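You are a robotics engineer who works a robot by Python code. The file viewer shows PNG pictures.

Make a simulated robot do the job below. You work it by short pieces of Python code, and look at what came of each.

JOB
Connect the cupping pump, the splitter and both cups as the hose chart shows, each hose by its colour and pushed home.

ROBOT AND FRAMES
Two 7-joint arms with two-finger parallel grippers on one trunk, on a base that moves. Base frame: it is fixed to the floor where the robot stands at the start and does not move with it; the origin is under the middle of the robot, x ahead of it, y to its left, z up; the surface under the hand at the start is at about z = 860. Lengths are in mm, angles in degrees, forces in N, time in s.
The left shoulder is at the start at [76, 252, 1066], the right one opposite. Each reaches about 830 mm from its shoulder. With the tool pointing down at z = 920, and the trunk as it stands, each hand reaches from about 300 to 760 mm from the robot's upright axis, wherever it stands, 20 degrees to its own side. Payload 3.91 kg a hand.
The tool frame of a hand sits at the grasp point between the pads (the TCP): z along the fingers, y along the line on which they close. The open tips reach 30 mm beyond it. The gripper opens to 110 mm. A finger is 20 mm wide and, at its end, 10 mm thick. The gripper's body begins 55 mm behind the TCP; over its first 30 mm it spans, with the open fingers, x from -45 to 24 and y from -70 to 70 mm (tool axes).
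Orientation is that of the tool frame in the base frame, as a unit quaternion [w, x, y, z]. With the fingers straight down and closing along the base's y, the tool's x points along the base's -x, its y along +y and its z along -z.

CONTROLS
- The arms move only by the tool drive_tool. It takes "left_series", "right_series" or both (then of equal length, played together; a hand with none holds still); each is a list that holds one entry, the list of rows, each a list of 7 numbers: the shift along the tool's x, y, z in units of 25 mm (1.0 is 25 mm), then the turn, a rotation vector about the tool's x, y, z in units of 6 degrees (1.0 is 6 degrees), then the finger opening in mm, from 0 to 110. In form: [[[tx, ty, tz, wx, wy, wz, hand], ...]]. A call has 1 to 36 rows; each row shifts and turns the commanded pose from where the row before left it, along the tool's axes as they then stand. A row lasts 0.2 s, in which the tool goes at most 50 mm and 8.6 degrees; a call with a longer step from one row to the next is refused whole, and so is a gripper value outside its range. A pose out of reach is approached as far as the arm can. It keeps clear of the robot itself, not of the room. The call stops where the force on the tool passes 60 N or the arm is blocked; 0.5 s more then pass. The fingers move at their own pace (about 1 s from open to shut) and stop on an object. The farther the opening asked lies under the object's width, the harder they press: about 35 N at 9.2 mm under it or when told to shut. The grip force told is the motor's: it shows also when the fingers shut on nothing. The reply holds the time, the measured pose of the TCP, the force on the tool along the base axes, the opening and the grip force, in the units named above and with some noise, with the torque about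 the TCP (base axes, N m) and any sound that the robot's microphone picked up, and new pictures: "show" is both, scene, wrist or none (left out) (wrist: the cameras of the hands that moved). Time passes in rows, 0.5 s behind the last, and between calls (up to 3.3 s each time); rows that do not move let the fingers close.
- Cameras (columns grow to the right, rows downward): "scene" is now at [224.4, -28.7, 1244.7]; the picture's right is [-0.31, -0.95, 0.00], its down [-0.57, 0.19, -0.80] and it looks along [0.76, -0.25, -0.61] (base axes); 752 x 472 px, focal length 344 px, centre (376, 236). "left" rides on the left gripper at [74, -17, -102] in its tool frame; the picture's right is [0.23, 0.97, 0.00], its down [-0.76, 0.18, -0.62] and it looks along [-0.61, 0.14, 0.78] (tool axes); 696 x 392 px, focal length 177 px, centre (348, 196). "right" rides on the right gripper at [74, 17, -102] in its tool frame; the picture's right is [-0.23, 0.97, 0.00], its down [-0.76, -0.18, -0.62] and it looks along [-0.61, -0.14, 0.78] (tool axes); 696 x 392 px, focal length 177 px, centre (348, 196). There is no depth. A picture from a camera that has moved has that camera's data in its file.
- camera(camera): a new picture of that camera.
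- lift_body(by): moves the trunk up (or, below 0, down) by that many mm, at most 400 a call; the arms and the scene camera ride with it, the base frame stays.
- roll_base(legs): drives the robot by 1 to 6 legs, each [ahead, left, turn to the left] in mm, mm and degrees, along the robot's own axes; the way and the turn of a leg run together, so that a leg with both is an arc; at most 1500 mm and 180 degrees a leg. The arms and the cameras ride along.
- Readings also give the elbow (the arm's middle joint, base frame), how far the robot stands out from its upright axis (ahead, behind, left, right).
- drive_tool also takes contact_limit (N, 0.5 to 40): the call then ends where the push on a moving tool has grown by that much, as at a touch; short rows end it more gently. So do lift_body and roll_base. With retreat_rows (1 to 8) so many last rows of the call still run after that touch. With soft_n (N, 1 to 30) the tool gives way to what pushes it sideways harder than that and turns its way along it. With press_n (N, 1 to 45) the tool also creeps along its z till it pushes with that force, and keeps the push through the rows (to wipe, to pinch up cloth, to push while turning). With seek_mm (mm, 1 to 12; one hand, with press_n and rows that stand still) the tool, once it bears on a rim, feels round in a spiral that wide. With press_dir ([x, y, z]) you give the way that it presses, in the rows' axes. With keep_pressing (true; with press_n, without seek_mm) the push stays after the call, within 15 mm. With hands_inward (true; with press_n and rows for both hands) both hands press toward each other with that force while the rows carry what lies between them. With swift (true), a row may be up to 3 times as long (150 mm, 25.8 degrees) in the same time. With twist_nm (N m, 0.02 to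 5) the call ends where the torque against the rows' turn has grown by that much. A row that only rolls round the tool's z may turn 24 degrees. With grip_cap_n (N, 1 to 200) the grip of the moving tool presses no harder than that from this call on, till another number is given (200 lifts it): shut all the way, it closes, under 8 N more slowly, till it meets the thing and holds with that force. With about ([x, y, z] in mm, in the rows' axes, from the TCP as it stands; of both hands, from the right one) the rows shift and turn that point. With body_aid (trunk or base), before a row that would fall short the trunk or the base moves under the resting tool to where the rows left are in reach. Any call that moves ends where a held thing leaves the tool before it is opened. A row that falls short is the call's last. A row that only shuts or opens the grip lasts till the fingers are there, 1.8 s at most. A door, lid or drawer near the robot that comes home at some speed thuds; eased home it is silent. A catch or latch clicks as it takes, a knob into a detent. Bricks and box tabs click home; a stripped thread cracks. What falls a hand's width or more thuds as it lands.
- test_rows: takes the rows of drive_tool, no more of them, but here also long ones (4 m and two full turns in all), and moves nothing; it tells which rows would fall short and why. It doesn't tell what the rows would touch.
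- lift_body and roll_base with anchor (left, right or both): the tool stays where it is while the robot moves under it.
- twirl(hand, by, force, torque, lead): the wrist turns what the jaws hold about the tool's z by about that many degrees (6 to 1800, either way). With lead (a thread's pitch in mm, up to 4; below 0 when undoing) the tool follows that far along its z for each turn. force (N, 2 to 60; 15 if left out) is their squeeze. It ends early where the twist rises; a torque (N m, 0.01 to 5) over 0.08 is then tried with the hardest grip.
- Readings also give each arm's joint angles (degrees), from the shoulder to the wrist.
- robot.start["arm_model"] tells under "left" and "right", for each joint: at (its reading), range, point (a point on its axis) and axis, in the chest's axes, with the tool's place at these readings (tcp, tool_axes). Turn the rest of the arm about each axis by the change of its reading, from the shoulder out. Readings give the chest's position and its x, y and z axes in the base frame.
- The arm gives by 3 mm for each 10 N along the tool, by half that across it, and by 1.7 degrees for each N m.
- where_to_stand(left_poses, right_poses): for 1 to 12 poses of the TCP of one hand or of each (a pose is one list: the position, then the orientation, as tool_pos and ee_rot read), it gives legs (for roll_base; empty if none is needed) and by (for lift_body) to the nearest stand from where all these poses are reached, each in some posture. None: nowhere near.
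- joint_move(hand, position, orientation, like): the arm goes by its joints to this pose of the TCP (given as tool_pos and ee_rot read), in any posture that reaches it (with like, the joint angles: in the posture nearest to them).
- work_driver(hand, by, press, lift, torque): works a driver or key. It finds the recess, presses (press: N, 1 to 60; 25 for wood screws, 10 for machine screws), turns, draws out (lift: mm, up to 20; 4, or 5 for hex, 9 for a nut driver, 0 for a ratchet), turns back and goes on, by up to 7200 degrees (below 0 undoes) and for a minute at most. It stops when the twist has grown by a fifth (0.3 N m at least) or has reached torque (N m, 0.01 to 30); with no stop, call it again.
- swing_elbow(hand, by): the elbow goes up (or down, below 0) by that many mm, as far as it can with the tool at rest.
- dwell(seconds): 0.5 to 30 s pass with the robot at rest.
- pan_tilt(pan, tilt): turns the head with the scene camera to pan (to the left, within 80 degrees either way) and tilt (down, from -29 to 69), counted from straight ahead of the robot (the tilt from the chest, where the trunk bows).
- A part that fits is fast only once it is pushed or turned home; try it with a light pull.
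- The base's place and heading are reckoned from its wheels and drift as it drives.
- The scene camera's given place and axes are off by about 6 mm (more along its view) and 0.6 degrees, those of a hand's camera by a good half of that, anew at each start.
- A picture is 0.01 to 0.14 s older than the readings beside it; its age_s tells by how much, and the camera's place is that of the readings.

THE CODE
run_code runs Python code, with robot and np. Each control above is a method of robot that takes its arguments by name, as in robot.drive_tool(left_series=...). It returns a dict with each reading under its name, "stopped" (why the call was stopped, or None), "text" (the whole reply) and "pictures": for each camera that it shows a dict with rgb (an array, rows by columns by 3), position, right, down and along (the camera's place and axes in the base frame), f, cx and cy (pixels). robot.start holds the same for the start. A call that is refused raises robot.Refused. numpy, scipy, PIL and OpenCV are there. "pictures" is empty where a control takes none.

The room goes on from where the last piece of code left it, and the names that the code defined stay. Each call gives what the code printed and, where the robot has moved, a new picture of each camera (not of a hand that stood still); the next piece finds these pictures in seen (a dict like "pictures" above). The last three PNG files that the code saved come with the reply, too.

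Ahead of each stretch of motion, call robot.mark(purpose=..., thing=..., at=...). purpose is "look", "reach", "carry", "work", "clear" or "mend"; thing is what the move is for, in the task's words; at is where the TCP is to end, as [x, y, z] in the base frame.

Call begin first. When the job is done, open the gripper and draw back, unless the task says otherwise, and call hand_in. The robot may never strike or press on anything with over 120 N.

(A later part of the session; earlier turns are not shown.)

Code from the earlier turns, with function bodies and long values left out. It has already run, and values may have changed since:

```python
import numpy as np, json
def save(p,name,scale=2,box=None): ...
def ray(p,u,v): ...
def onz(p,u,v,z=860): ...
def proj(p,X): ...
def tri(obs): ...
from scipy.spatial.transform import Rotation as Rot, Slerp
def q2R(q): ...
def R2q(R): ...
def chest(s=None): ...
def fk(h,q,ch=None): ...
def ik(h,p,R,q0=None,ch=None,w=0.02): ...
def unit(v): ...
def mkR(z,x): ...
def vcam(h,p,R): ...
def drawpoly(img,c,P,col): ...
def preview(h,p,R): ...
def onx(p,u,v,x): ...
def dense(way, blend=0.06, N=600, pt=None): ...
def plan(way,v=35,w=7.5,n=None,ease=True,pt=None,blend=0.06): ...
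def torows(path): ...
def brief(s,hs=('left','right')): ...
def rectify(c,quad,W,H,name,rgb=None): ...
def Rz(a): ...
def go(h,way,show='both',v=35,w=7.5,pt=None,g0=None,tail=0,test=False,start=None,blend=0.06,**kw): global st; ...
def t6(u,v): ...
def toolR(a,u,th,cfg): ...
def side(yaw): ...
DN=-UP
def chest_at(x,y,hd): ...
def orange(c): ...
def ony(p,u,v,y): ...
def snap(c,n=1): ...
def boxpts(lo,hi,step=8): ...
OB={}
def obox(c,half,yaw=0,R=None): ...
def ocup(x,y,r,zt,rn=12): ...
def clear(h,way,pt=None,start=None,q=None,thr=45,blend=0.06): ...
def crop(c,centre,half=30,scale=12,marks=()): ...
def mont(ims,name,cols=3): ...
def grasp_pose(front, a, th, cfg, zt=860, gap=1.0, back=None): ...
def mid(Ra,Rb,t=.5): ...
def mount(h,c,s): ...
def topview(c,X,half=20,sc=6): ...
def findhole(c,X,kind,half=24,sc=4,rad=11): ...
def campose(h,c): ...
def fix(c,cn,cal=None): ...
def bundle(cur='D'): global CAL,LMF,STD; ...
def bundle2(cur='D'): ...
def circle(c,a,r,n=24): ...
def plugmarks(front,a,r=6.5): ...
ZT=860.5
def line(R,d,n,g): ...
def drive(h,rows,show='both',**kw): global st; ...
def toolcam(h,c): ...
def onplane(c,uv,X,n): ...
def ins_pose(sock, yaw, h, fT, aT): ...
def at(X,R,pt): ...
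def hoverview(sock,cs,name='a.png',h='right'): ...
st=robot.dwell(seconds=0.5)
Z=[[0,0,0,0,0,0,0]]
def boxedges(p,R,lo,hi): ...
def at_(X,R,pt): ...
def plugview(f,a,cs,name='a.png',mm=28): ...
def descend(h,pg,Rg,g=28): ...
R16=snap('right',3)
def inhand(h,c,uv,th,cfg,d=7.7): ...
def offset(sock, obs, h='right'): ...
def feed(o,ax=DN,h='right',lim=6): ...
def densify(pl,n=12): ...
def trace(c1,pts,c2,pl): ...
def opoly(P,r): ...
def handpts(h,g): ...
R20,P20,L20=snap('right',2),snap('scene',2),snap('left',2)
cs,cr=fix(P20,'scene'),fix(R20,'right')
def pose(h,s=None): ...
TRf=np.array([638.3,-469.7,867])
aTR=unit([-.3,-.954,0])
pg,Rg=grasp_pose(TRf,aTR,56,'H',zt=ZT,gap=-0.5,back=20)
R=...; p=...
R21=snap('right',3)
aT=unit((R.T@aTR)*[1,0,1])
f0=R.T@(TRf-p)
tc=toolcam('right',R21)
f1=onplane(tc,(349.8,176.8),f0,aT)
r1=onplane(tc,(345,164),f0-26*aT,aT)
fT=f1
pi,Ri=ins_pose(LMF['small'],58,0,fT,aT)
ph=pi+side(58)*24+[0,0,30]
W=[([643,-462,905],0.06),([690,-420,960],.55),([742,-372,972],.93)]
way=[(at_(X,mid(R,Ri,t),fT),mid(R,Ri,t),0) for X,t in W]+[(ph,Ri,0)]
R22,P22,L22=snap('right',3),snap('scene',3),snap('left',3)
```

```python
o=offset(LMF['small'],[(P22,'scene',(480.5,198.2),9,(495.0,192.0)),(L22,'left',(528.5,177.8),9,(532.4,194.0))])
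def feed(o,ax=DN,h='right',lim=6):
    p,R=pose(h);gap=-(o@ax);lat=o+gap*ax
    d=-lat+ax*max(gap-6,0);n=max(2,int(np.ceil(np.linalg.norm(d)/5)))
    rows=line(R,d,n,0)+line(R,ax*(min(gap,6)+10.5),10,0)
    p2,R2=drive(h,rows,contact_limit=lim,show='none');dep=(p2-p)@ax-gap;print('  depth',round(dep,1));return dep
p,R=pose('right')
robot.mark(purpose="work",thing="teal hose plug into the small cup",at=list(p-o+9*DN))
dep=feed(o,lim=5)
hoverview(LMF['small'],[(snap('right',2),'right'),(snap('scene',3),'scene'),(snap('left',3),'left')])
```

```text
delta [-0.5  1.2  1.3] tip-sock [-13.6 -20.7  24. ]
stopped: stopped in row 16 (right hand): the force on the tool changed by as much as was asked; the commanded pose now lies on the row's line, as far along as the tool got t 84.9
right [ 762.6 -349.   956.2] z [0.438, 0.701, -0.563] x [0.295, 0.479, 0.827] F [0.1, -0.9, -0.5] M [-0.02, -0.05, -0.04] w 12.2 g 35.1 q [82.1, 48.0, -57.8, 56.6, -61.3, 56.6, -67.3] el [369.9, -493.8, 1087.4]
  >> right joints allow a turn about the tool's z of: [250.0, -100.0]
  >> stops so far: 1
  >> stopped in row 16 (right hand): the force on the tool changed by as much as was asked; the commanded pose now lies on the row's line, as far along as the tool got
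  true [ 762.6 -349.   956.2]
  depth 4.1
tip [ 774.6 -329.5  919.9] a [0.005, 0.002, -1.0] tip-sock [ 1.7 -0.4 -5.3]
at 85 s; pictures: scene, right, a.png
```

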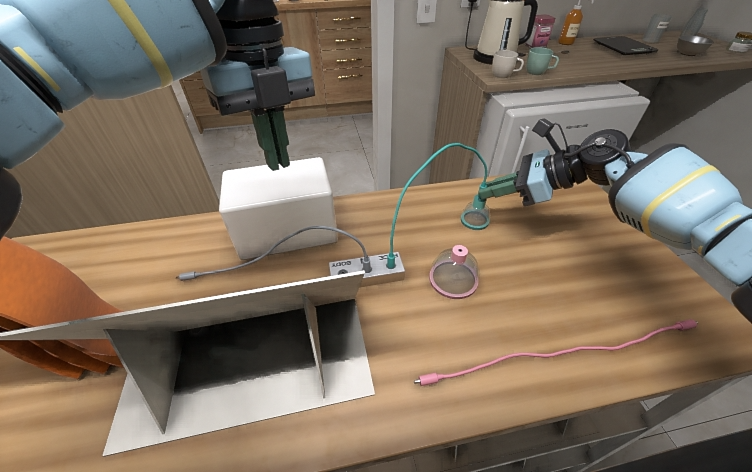

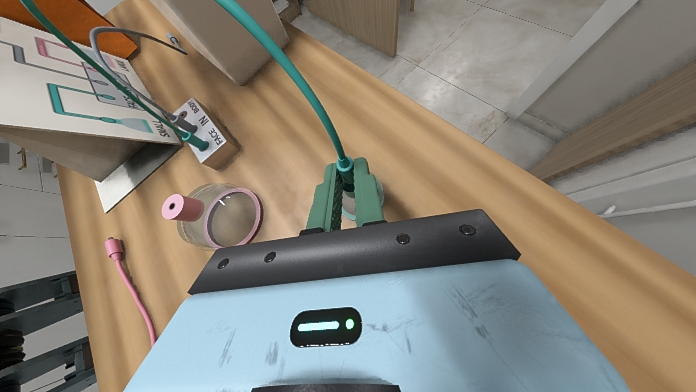

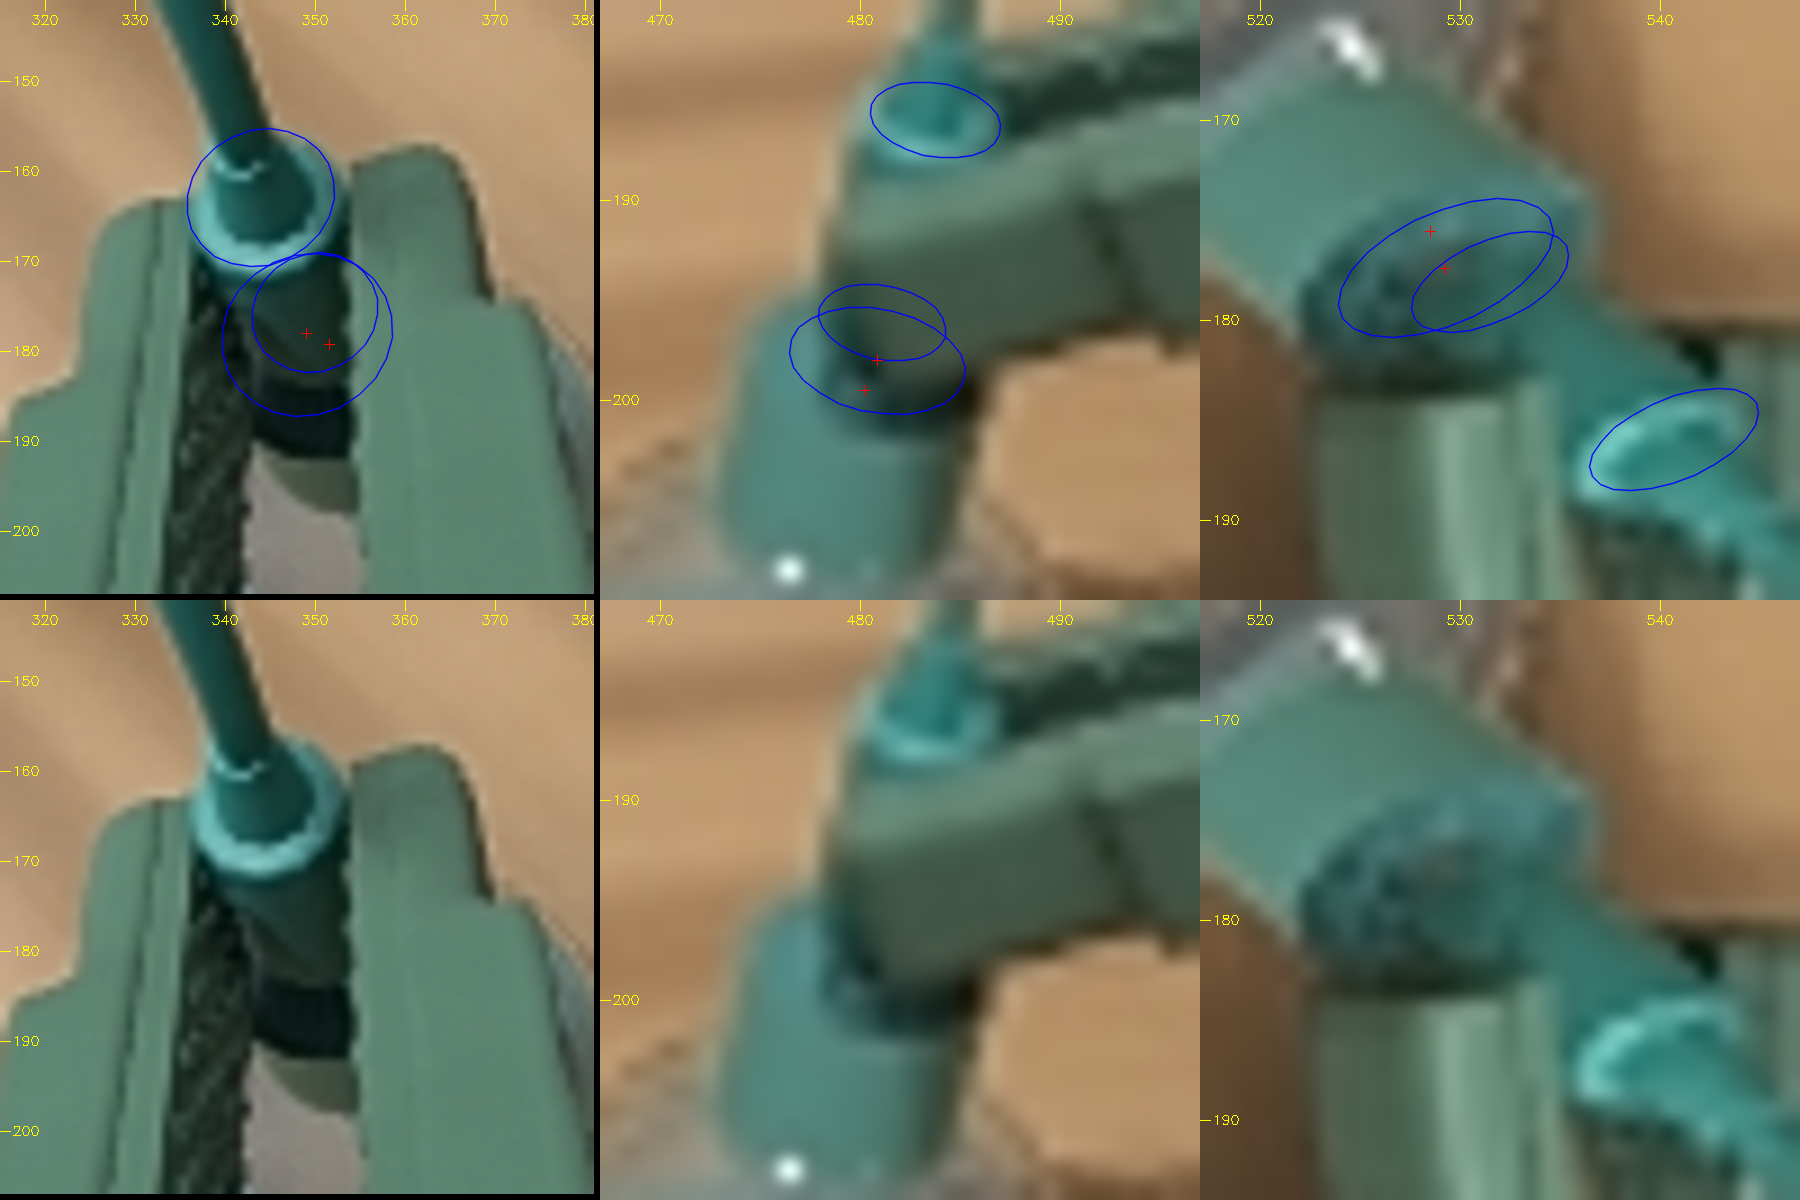

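```python
p,R=pose('right')
p,R=drive('right',Z*6,press_n=19,press_dir=[float(x) for x in R.T@DN])
P23,L23,R23=snap('scene',3),snap('left',3),snap('right',3)
hoverview(LMF['small'],[(R23,'right'),(P23,'scene'),(L23,'left')])
```

```text
stopped: None t 86.3
right [ 761.6 -349.9  950.9] z [0.447, 0.711, -0.544] x [0.283, 0.464, 0.839] F [-2.3, -2.4, 18.6] M [0.33, -0.12, 0.03] w 12.2 g 35.2 q [80.8, 47.4, -56.8, 55.2, -60.1, 56.1, -69.6] el [372.2, -494.5, 1082.7]
  >> right joints allow a turn about the tool's z of: [280.0, -100.0]
  >> heard: snap
  >> stops so far: 1
  true [ 761.6 -349.9  950.9]
tip [ 774.1 -329.8  915.1] a [0.02, 0.02, -1.0] tip-sock [  1.2  -0.7 -10.1]
at 86 s; pictures: scene, right, a.png
```

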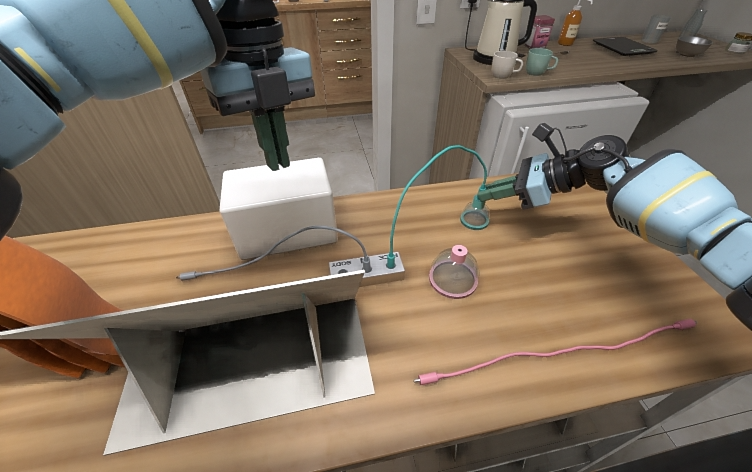

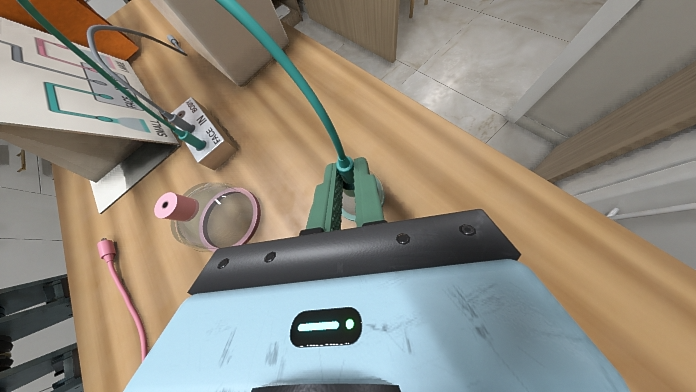

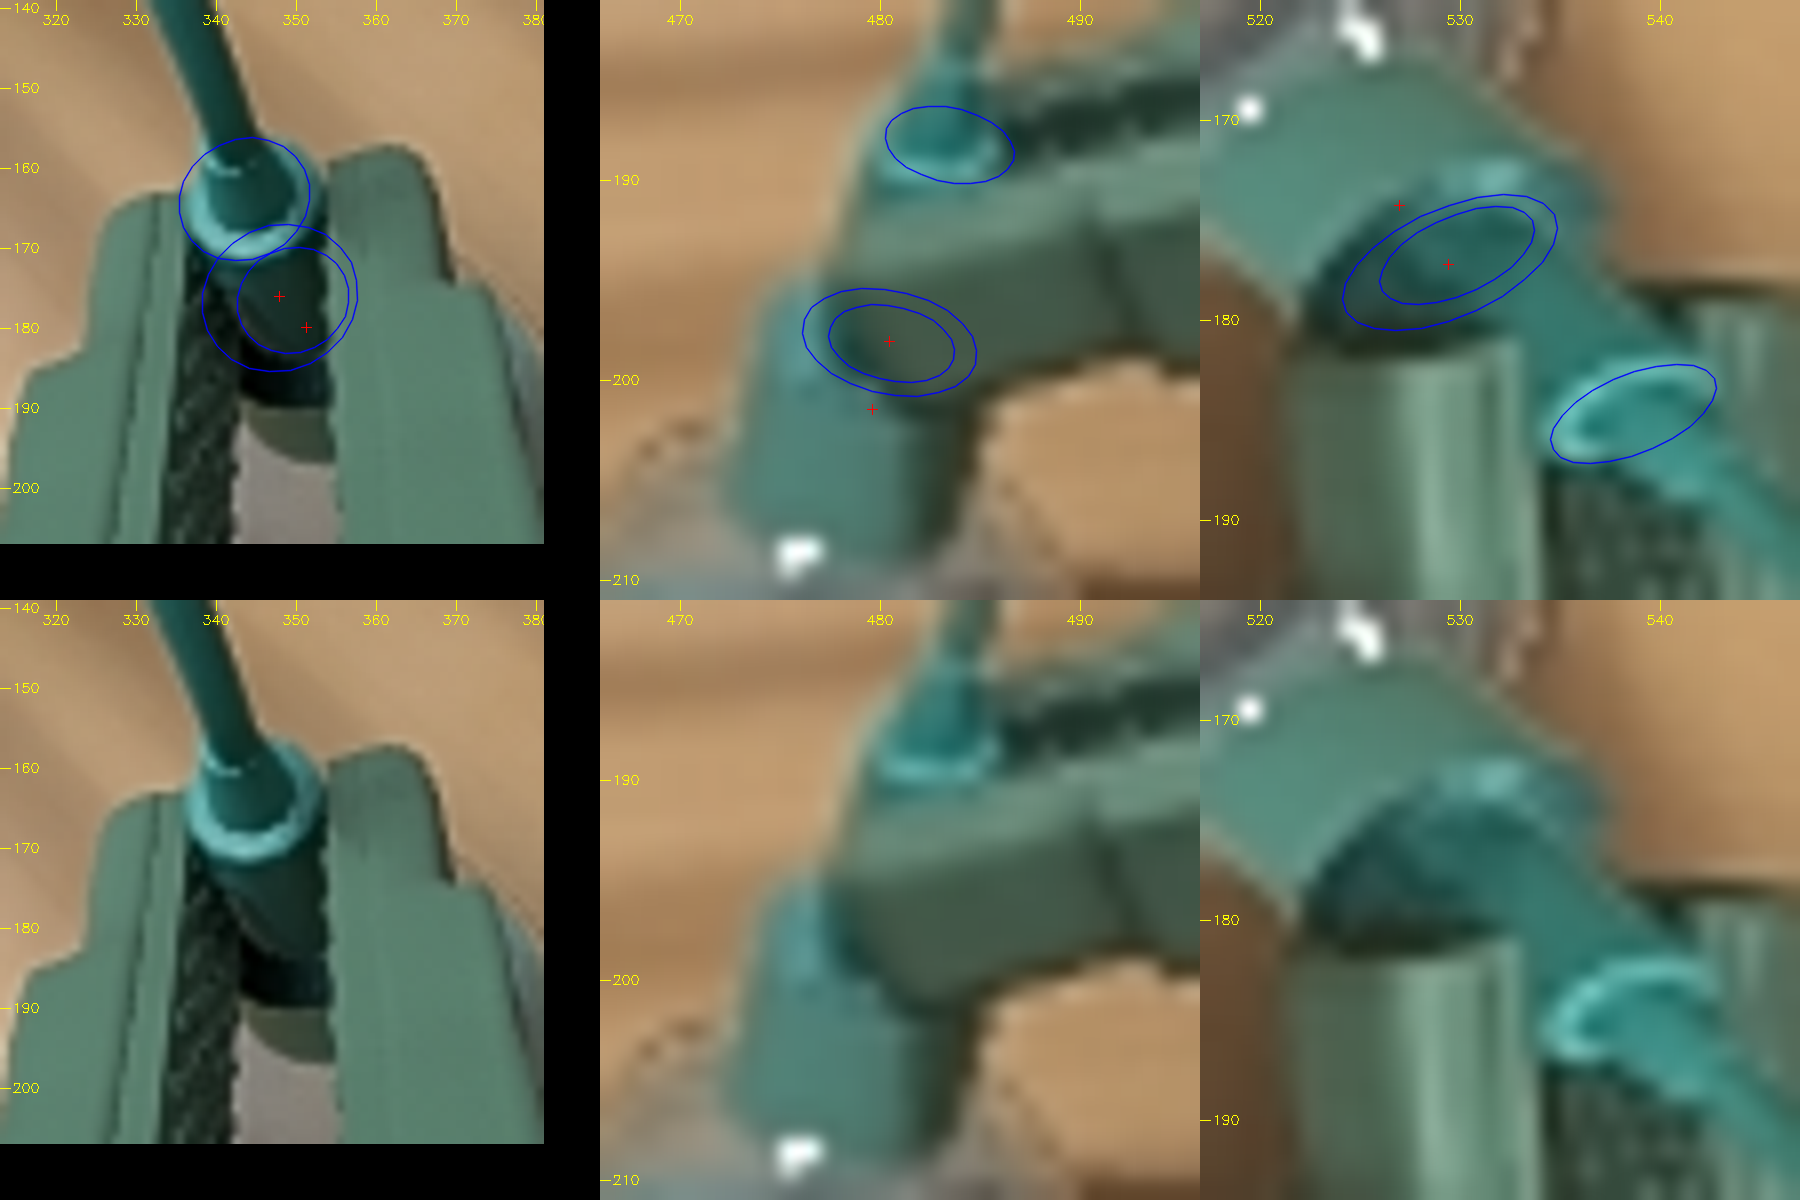

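```python
zhome=p[2]
p,R=drive('right',line(R,[0,0,13],4,0)+Z*3,show='none')
P24,L24,R24=snap('scene',3),snap('left',3),snap('right',3)
mont([crop(R23,(360,195),30,10),crop(P23,(478,208),25,12),crop(L23,(520,170),30,10),crop(R24,(360,195),30,10),crop(P24,(478,208),25,12),crop(L24,(520,170),30,10)],'a.png')
```

```text
stopped: None t 87.8
right [ 763.5 -347.7  952. ] z [0.438, 0.702, -0.561] x [0.296, 0.477, 0.828] F [0.0, 1.4, -0.3] M [0.0, 0.02, 0.0] w 12.2 g 34.7 q [81.7, 47.5, -57.6, 55.8, -61.4, 56.5, -67.8] el [373.1, -492.6, 1085.3]
  >> right joints allow a turn about the tool's z of: [270.0, -100.0]
  >> stops so far: 1
  true [ 763.5 -347.7  952. ]
at 88 s; pictures: scene, a.png
```

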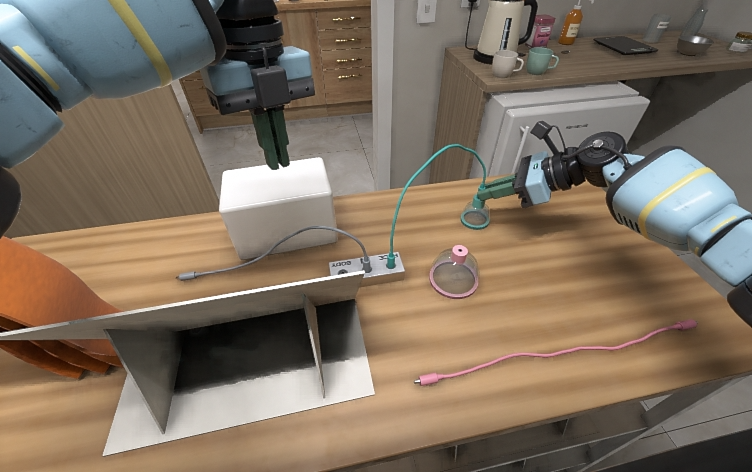

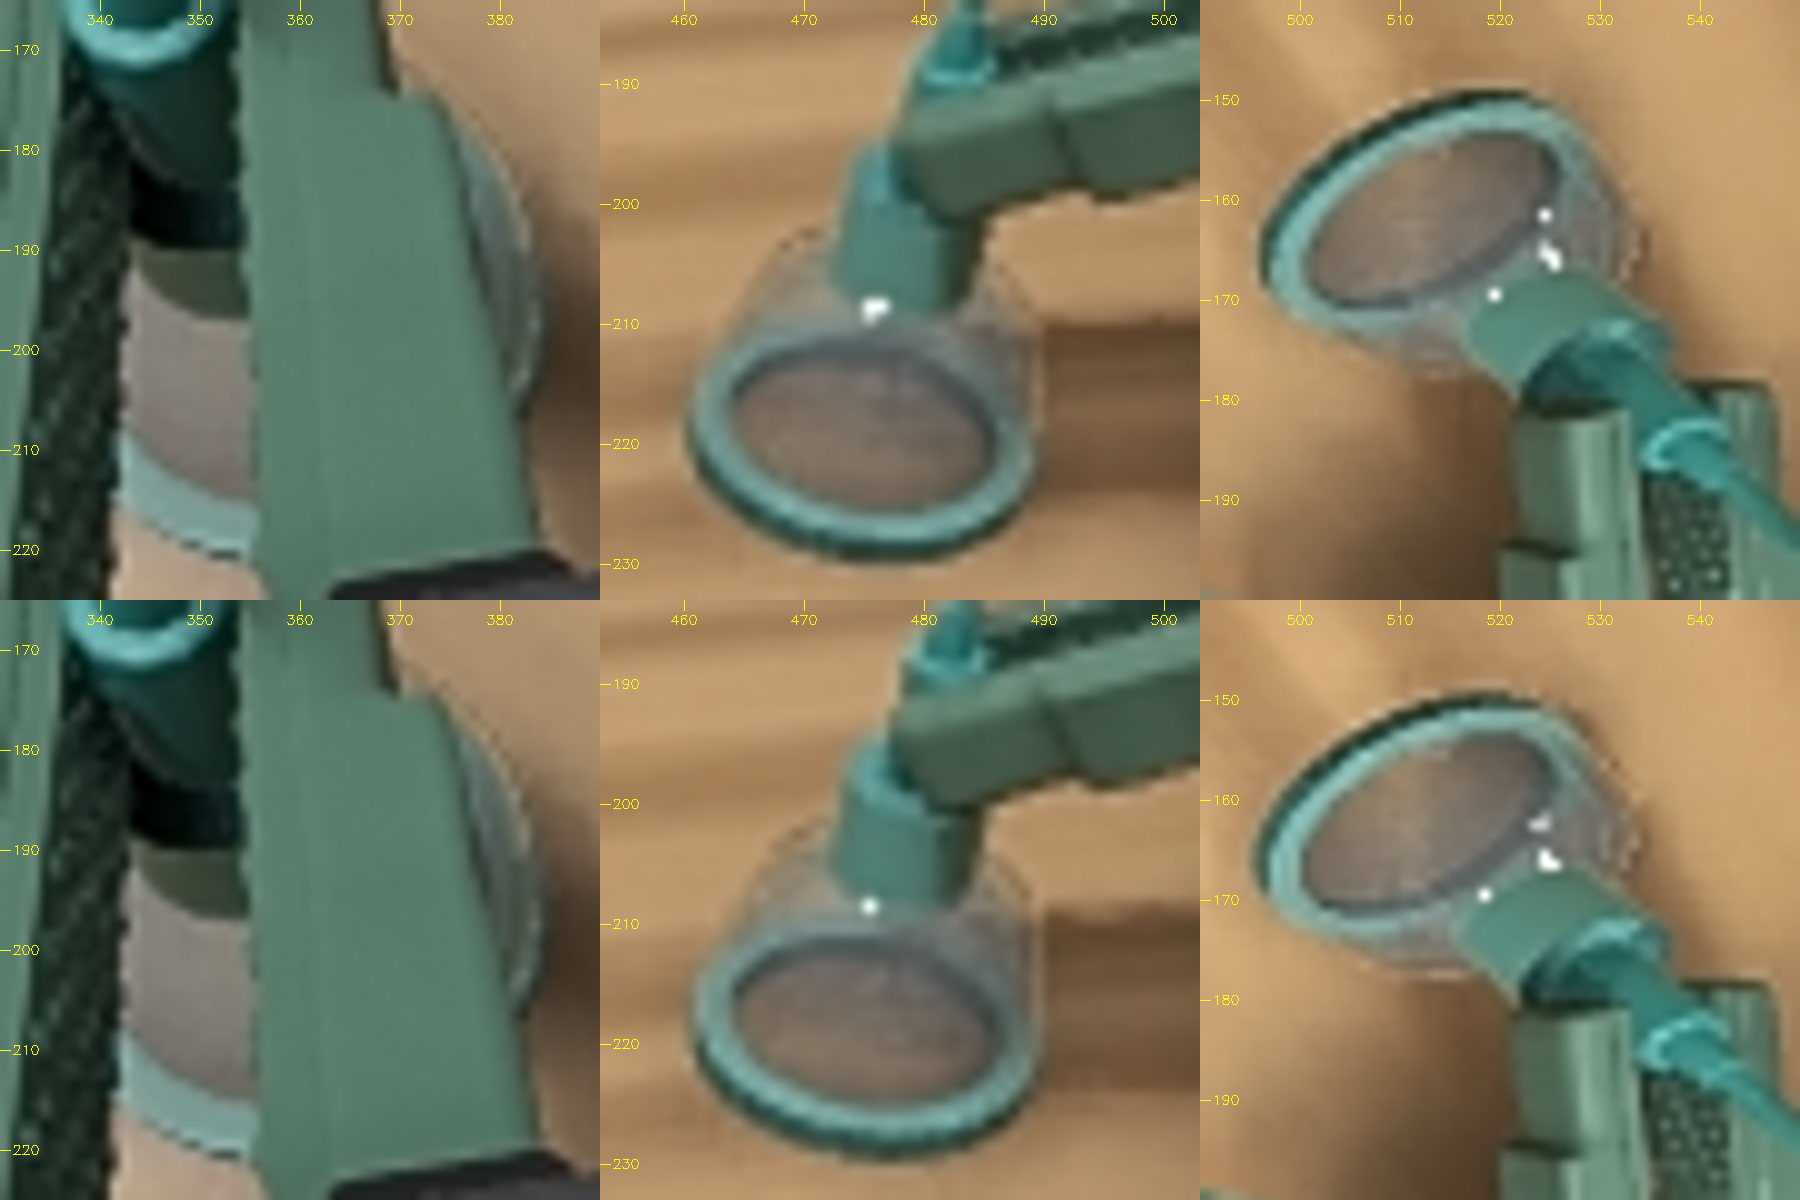

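```python
p,R=drive('right',line(R,[0,0,3],1,0)+Z*3,show='none')
P25,L25,R25=snap('scene',3),snap('left',3),snap('right',3)
mont([crop(R24,(360,195),30,10),crop(P24,(478,208),25,12),crop(L24,(520,170),30,10),crop(R25,(360,195),30,10),crop(P25,(478,208),25,12),crop(L25,(520,170),30,10)],'a.png')
cr=fix(R16,'right');mont([crop(R16,(275,152),25,12),crop(P25,(428,380),20,15)],'b.png')
```

```text
stopped: None t 88.7
right [ 763.5 -348.4  955.1] z [0.439, 0.701, -0.562] x [0.297, 0.478, 0.827] F [0.3, 1.1, -0.4] M [-0.04, -0.01, 0.0] w 12.2 g 35.2 q [82.0, 47.7, -57.7, 56.1, -61.6, 56.6, -67.4] el [374.7, -491.7, 1088.1]
  >> right joints allow a turn about the tool's z of: [270.0, -100.0]
  >> stops so far: 1
  true [ 763.5 -348.4  955.1]
at 89 s; pictures: scene, a.png, b.png
```

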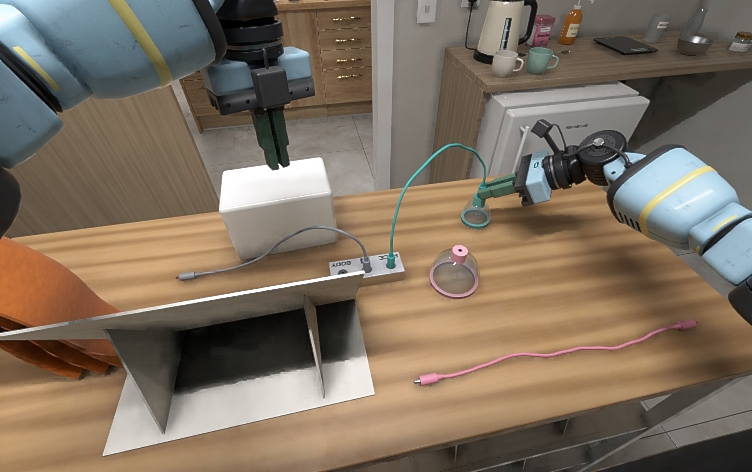

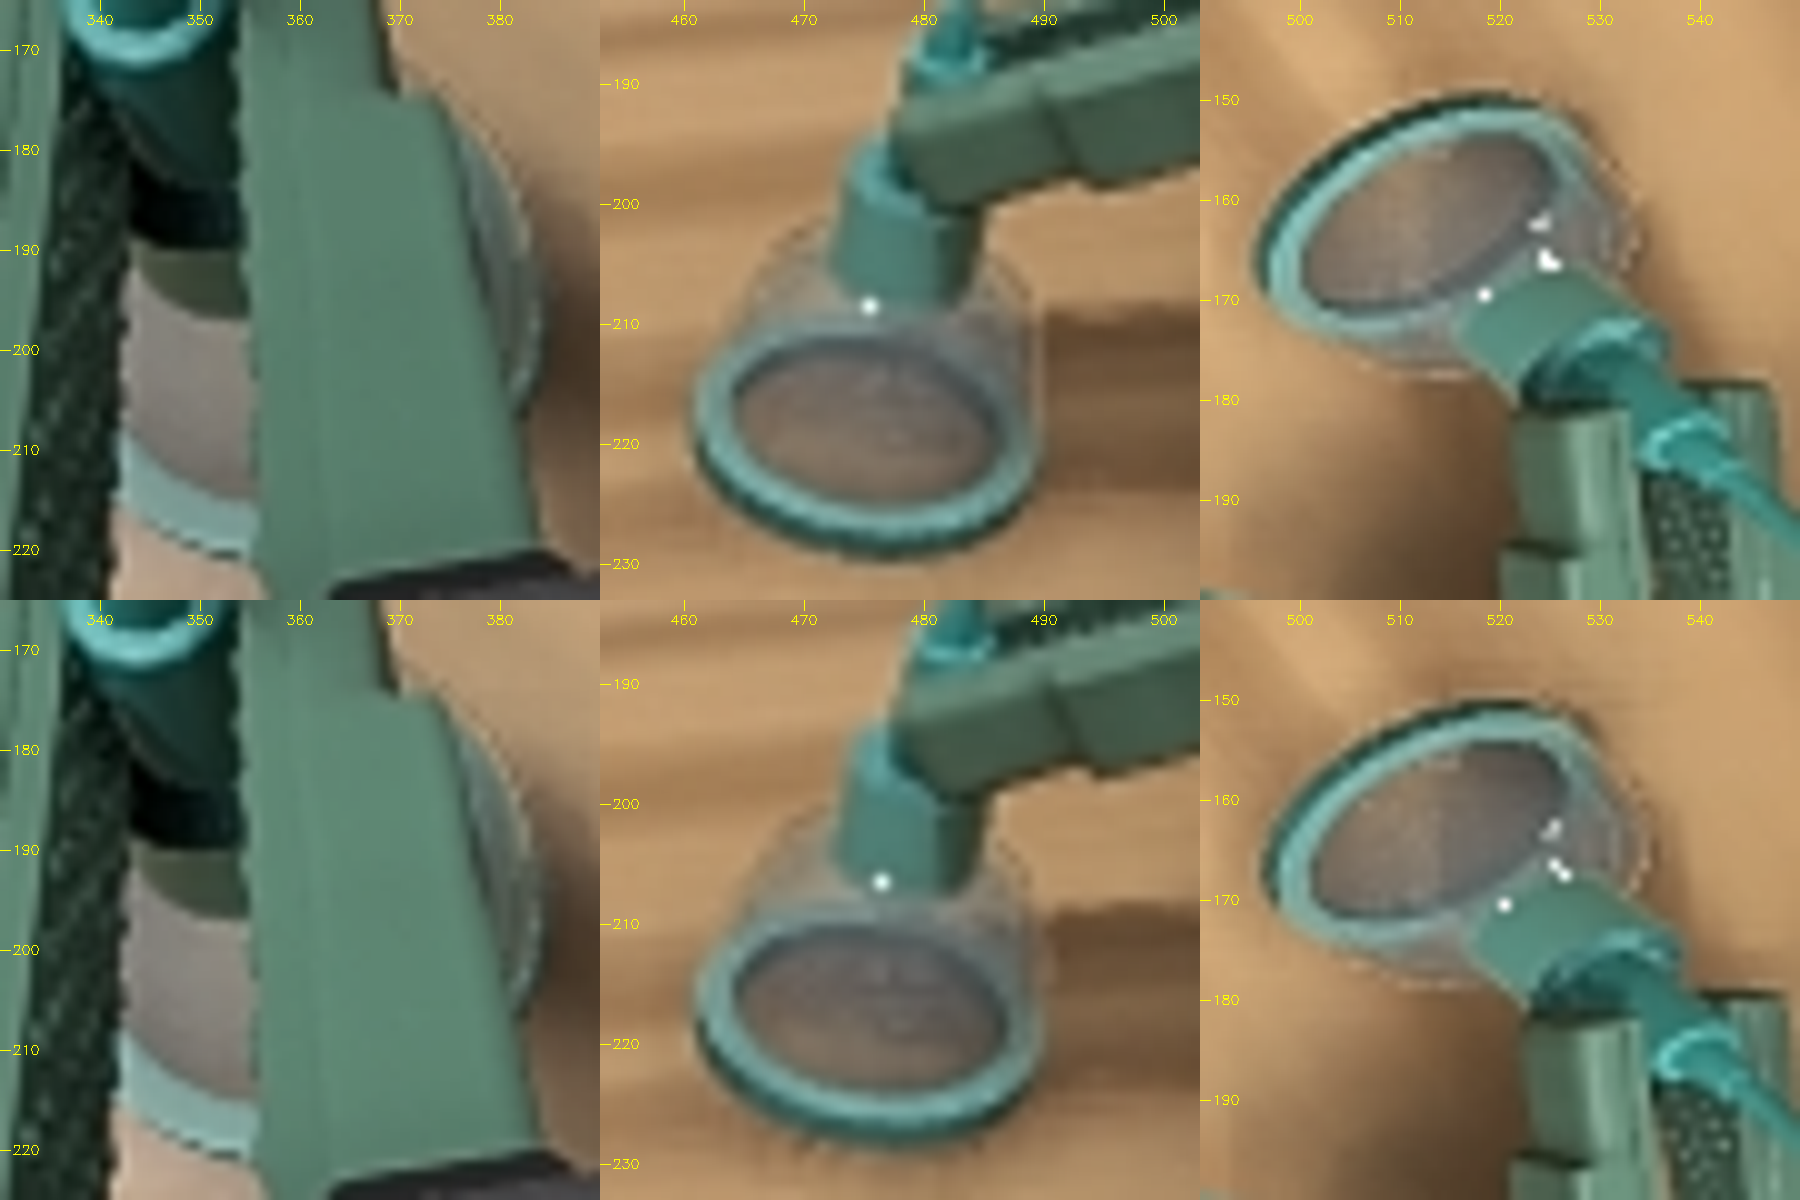

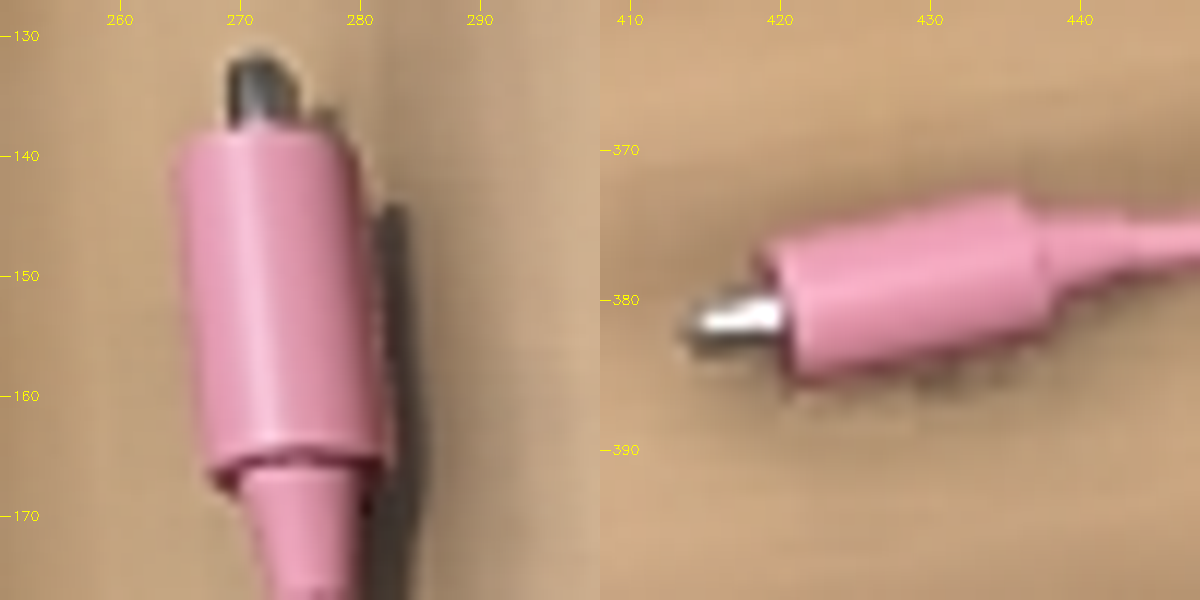

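```python
robot.mark(purpose="clear",thing="teal hose plug in the small cup",at=list(p-[0,0,4]))
p,R=drive('right',line(R,[0,0,-4.2],2,0)+Z+[[0,0,0,0,0,0,26]],show='none')
P26,L26,R26=snap('scene',3),snap('left',3),snap('right',3)
mont([crop(R26,(355,185),42,7),crop(P26,(478,203),30,10),crop(L26,(525,175),30,10)],'a.png')
cs,cr=fix(P26,'scene'),fix(R16,'right')
for c,ur,uf in ((cs,(437.2,377.1),(420.1,380.7)),(cr,(274.8,166.2),(272,140.6))):
    a_,b_=onz(c,*ur,867),onz(c,*uf,867);print(a_,b_,np.round(unit(b_-a_),3).tolist(),np.linalg.norm(b_-a_))
```

```text
stopped: None t 89.8
right [ 761.8 -348.6  950.3] z [0.438, 0.702, -0.562] x [0.296, 0.478, 0.827] F [0.1, 0.2, 0.7] M [0.01, -0.01, 0.01] w 26.5 g 0.0 q [81.3, 47.8, -57.5, 56.3, -61.3, 56.2, -67.8] el [370.7, -494.0, 1085.0]
  >> right joints allow a turn about the tool's z of: [270.0, -100.0]
  >> stops so far: 1
  true [ 761.8 -348.6  950.3]
[ 441.6 -152.3  867. ] [ 440.  -126.1  867. ] [-0.062, 0.998, 0.0] 26.307844205424345
[ 442.  -150.7  867. ] [ 440.3 -125.4  867. ] [-0.067, 0.998, 0.0] 25.32778751186921
at 90 s; pictures: scene, right, a.png
```

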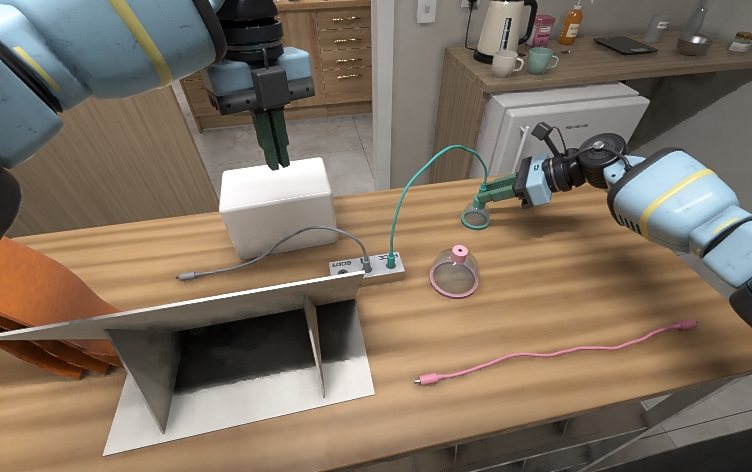

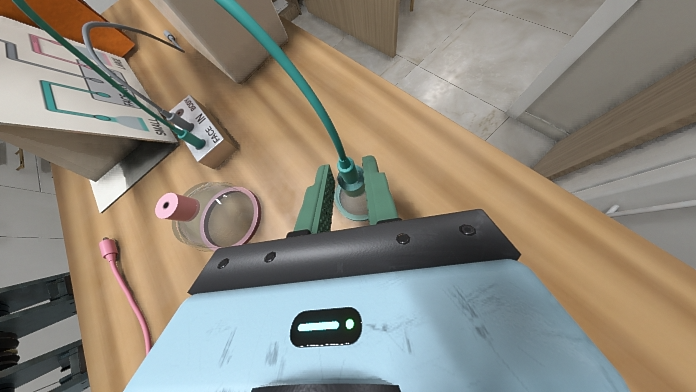

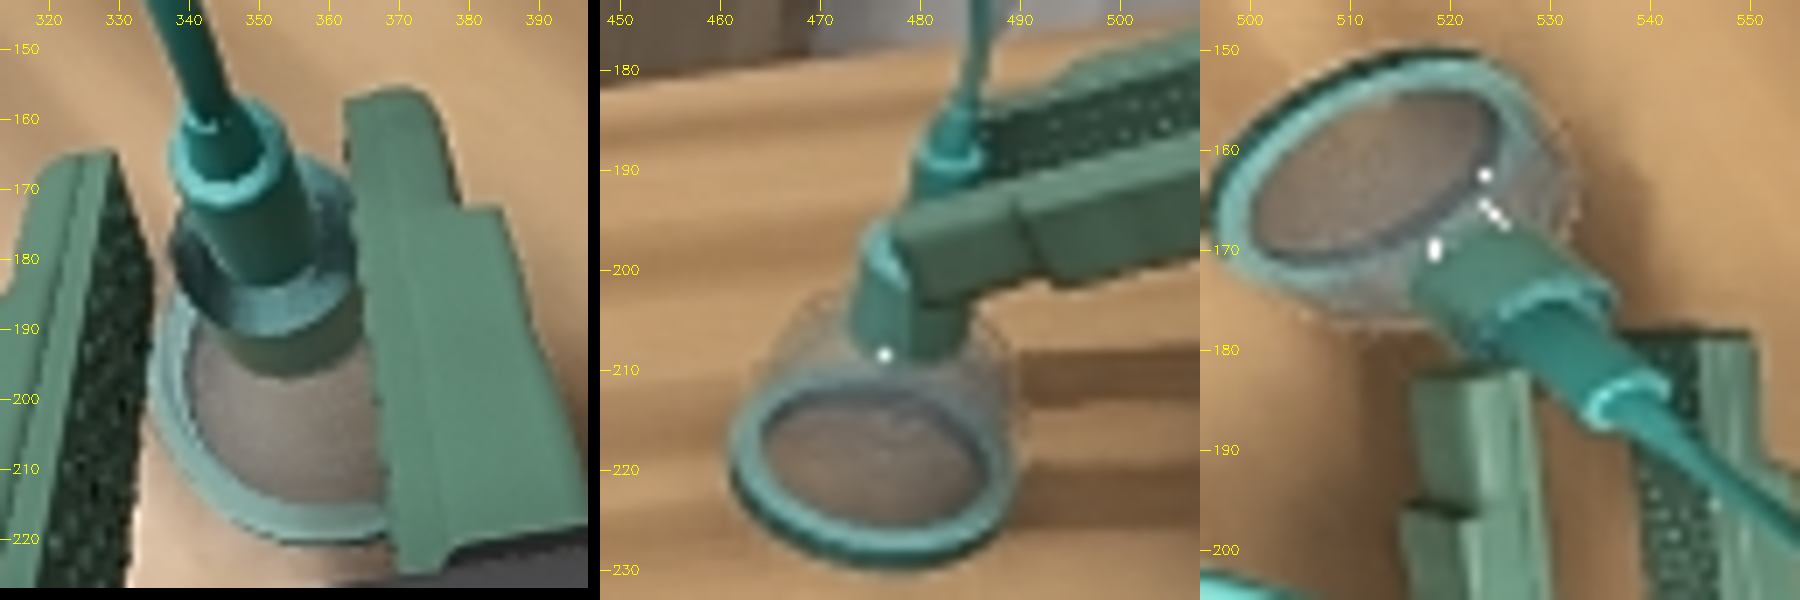

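```python
mont([crop(P26,(440,200),65,7),crop(L26,(500,210),90,5)],'a.png')
```

```text
at 90 s; pictures: a.png
```

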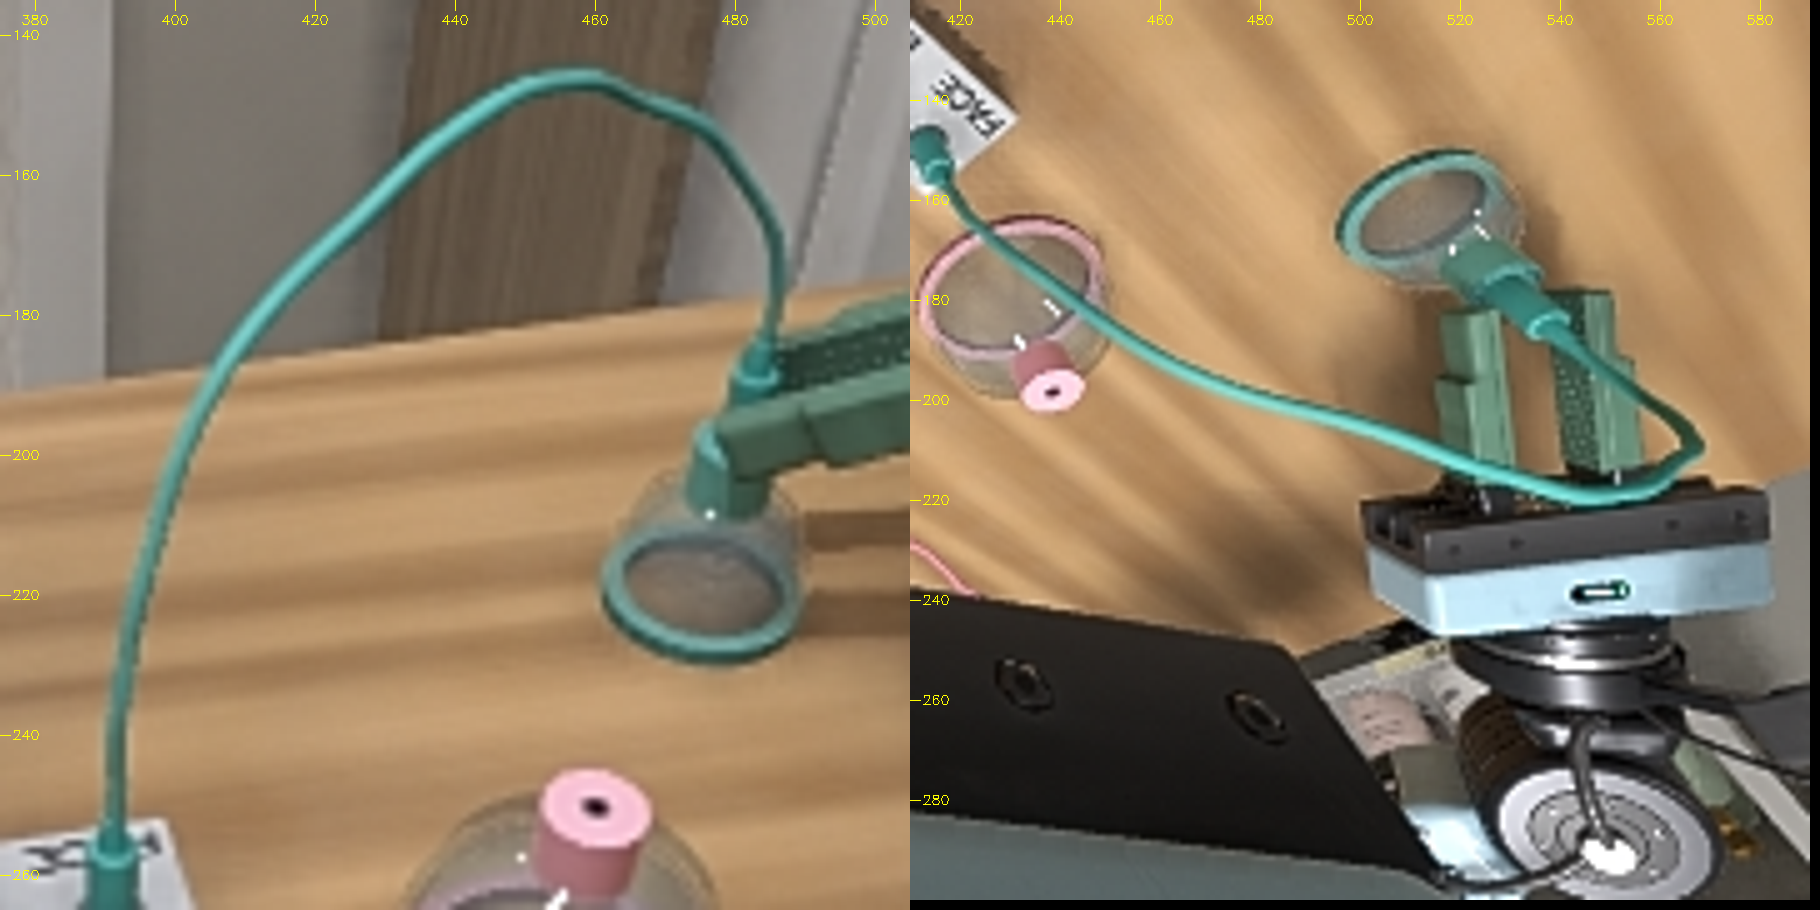

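```python
cs,cl=fix(P26,'scene'),fix(L26,'left')
teal=trace(cs,[(391,250),(393,230),(398,207),(408,187),(422,170),(438,156),(457,146),(475,152),(486,170),(484,186)],cl,[(416,156),(422,165),(441,179),(461,192),(480,200),(500,205),(520,213),(546,219),(560,216),(568,209),(558,200),(541,186)])
print(teal)
OB['teal']=opoly(np.vstack([LMF['face'],teal,LMF['small']]),2.5)
OB['smallplug']=opoly([LMF['small'],LMF['small']+[0,0,22]],6.5)
PLf=np.array([440.2,-125.8,867]);aPL=unit([-.064,1,0])
for th in (33,36):
  for yaw in (65,70,75,80):
    f_,a_=inhand('right',R16,(346,157.3),th,'T');pi,Ri=ins_pose(LMF['body'],yaw,0,f_,a_)
    print(th,yaw,end=' ');clear('right',[(pi,Ri,13)],start=(pi+[0,0,20],Ri),q=[105,25,-90,80,-90,60,150],thr=35)
pg,Rg=grasp_pose(PLf,aPL,35,'T',zt=ZT,gap=-1,back=16)
p,R=pose('right')
way=[(p+side(58)*40+[0,0,22],R,26),(np.array([620,-390,975]),mid(R,Rg,.35),28),(np.array([490,-270,975]),mid(R,Rg,.85),30),(pg+[3,-20,62],Rg,30),(pg+[0,0,28],Rg,30)]
clear('right',way+[(pg,Rg,30)]);go('right',way+[(pg,Rg,30)],test=True)
```

```text
[[ 649.4 -117.4  929. ]
 [ 656.1 -120.8  970.7]
 [ 668.2 -130.  1009.8]
 [ 681.2 -148.2 1039.4]
 [ 700.5 -174.5 1056.5]
 [ 718.4 -204.8 1069. ]
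 [ 745.6 -246.1 1069. ]
 [ 754.2 -285.4 1048.7]
 [ 775.2 -326.3  992.8]
 [ 775.4 -331.   954.6]]
33 65 clear: finger/grey -1@0, body/teal -0@2, finger/split 8@2, body/grey 8@2, finger/greyplug 10@2, body/chart 17@2, flange/teal 19@2, finger/teal 32@2, wrist/teal 34@2, finger/chart 34@2, finger/table 35@2 | n 2 q [ 129.5   17.6 -137.4   91.2  -62.1   17.5  172. ] e 0.0 el [ 455.2 -339.4 1272.2]
33 70 clear: body/teal -1@1, finger/grey -1@0, body/grey 7@2, finger/split 8@2, finger/greyplug 12@2, flange/teal 12@2, body/chart 23@2, wrist/teal 25@2, finger/teal 31@2, finger/chart 34@2, finger/table 35@2 | n 2 q [ 110.9   28.4 -108.2   88.9  -84.9   39.   171.7] e 0.0 el [ 451.6 -392.1 1180.8]
33 75 clear: finger/grey -2@0, body/teal -1@2, flange/teal 5@2, body/grey 7@2, finger/split 8@2, finger/greyplug 13@2, wrist/teal 17@2, body/chart 28@2, finger/teal 30@2, finger/chart 34@2, finger/table 35@2 | n 2 q [ 98.5  29.7 -89.7  86.5 -91.1  51.6 162.7] e 0.0 el [ 442.7 -398.1 1124.9]
33 80 clear: finger/grey -2@1, flange/teal -1@2, body/teal -0@2, body/grey 7@2, finger/split 8@2, wrist/teal 8@2, finger/greyplug 14@2, finger/teal 31@2, body/chart 34@2, finger/table 35@2, cam/large 35@2, finger/chart 35@2 | n 2 q [ 98.   29.  -88.6  83.8 -86.9  53.5 154.1] e 0.0 el [ 443.7 -394.2 1122.7]
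36 65 clear: finger/grey -1@2, body/teal -0@2, finger/split 6@2, body/grey 9@2, finger/greyplug 9@2, body/chart 17@2, flange/teal 18@2, finger/teal 30@2, finger/chart 33@2, finger/table 33@2, wrist/teal 34@2 | n 2 q [ 129.    18.8 -137.7   92.3  -63.3   13.7  172. ] e 0.0 el [ 454.7 -346.6 1268.7]
36 70 clear: finger/grey -1@0, body/teal -1@0, finger/split 6@2, body/grey 8@2, finger/greyplug 10@2, flange/teal 10@2, body/chart 23@2, wrist/teal 24@2, finger/teal 28@2, finger/table 33@2, finger/chart 34@2 | n 2 q [ 97.1  31.6 -89.4  90.  -96.3  47.8 170.7] e 0.0 el [ 437.3 -408.4 1119.1]
36 75 clear: finger/grey -2@1, body/teal -2@2, flange/teal 3@2, finger/split 6@2, body/grey 7@2, finger/greyplug 11@2, wrist/teal 15@2, finger/teal 27@2, body/chart 28@2, finger/table 33@2, finger/chart 34@2 | n 2 q [ 97.   31.  -88.8  87.3 -90.7  48.9 161.3] e 0.0 el [ 438.4 -405.4 1118.5]
36 80 clear: flange/teal -5@2, finger/grey -2@1, body/teal -2@1, wrist/teal 6@2, finger/split 6@2, body/grey 7@2, finger/greyplug 12@2, finger/teal 28@2, cam/large 29@2, finger/table 33@2, body/chart 34@2, finger/chart 34@2 | n 2 q [ 96.5  30.2 -87.5  84.4 -86.   51.1 152.3] e 0.0 el [ 439.5 -401.1 1115.9]
clear: finger/table -1@34, finger/small 1@0, finger/smallplug 6@0, finger/teal 9@0, body/table 18@34 | n 34 q [ 59.2  63.6 -66.6 119.8 -74.1  40.7 -60.7] e 0.0 el [ 273.  -557.7 1062.1]
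17 rows; test: every row is in reach
at 90 s; pictures: scene
```

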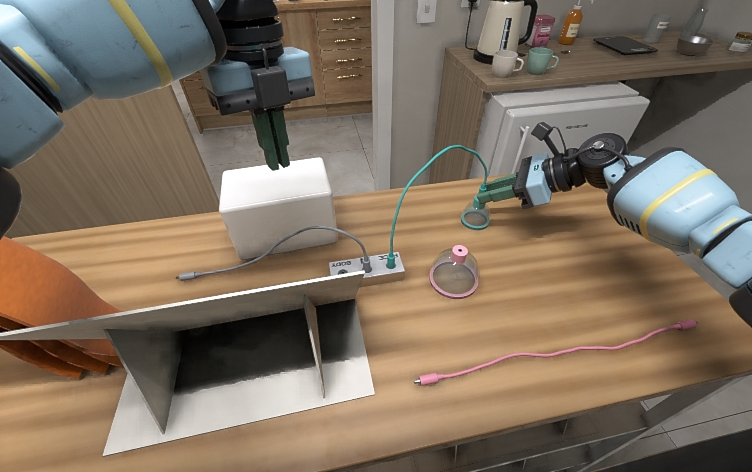

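```python
pg,Rg=grasp_pose(PLf,aPL,30,'T',zt=ZT,gap=-1,back=13.5)
way=[(p+side(58)*40+[0,0,22],R,26),(np.array([620,-390,975]),mid(R,Rg,.35),28),(np.array([490,-270,965]),mid(R,Rg,.85),30),(pg+[3,-20,58],Rg,30),(pg+[0,0,26],Rg,30)]
q=clear('right',way+[(pg,Rg,30)])
def spin(Ra,Rb,t,sign=1):
    ax=np.cross(Ra[:,2],Rb[:,2]);ang=np.arctan2(np.linalg.norm(ax),Ra[:,2]@Rb[:,2]);ax=unit(ax)
    M=(Rot.from_rotvec(ax*ang).as_matrix()@Ra).T@Rb;ph=np.degrees(np.arctan2(M[1,0],M[0,0]))
    if ph*sign<0: ph+=360*sign
    return Rot.from_rotvec(ax*ang*t).as_matrix()@Ra@Rz(ph*t)
f_,a_=Rg.T@(PLf-pg),Rg.T@aPL
def pinkway(Rg,f_,a_,yaw):
    pi,Ri=ins_pose(LMF['body'],yaw,19,f_,a_)
    W=[([443,-132,905],0.02),([462,-150,945],.25),([490,-160,960],.5),([525,-160,955],.75),([570,-145,942],.97),([620,-65,930],1),([636,-31,919],1)]
    return [(at_(X,spin(Rg,Ri,t),f_),spin(Rg,Ri,t),0) for X,t in W]+[(pi,Ri,0)],pi,Ri
for yaw in (69,73):
    w2,pi,Ri=pinkway(Rg,f_,a_,yaw)
    clear('right',[(a,b,13) for a,b,_ in w2]+[(pi-[0,0,19],Ri,13)],pt=f_,start=(pg,Rg),q=q,thr=30)
    rows=torows(plan([(p,R,26)]+way+[(pg,Rg,0)]+w2+[(pi-[0,0,30],Ri,0)],v=60,w=20,ease=False,blend=0))
    print(len(rows),robot.test_rows(right_series=[rows])['text'])
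```

```text
clear: finger/table -1@34, finger/small 1@0, finger/smallplug 6@0, finger/teal 9@0, body/table 10@34, flange/table 40@34 | n 34 q [ 56.1  63.5 -65.1 117.7 -65.6  39.1 -70.3] e 0.0 el [ 266.6 -557.9 1056.1]
clear: finger/grey -1@46, finger/table -1@0, body/teal -1@46, body/grey 2@46, finger/split 3@46, body/table 10@0, finger/greyplug 10@46, flange/teal 14@46, body/chart 21@46, wrist/teal 26@46, finger/teal 30@40 | n 46 q [  80.5   24.8  -63.    87.9 -112.5   71.3  168.5] e 0.0 el [ 421.4 -375.9 1043.2]
22 every row is in reach
clear: finger/grey -1@44, body/teal -1@45, finger/table -1@0, body/grey 2@45, finger/split 3@45, flange/teal 9@45, body/table 10@0, finger/greyplug 11@45, wrist/teal 20@45, body/chart 25@45, finger/teal 28@40 | n 45 q [  91.7   27.8  -79.3   86.1 -100.1   61.   166. ] e 0.0 el [ 437.9 -388.7 1093.7]
22 every row is in reach
at 90 s; pictures: scene
```

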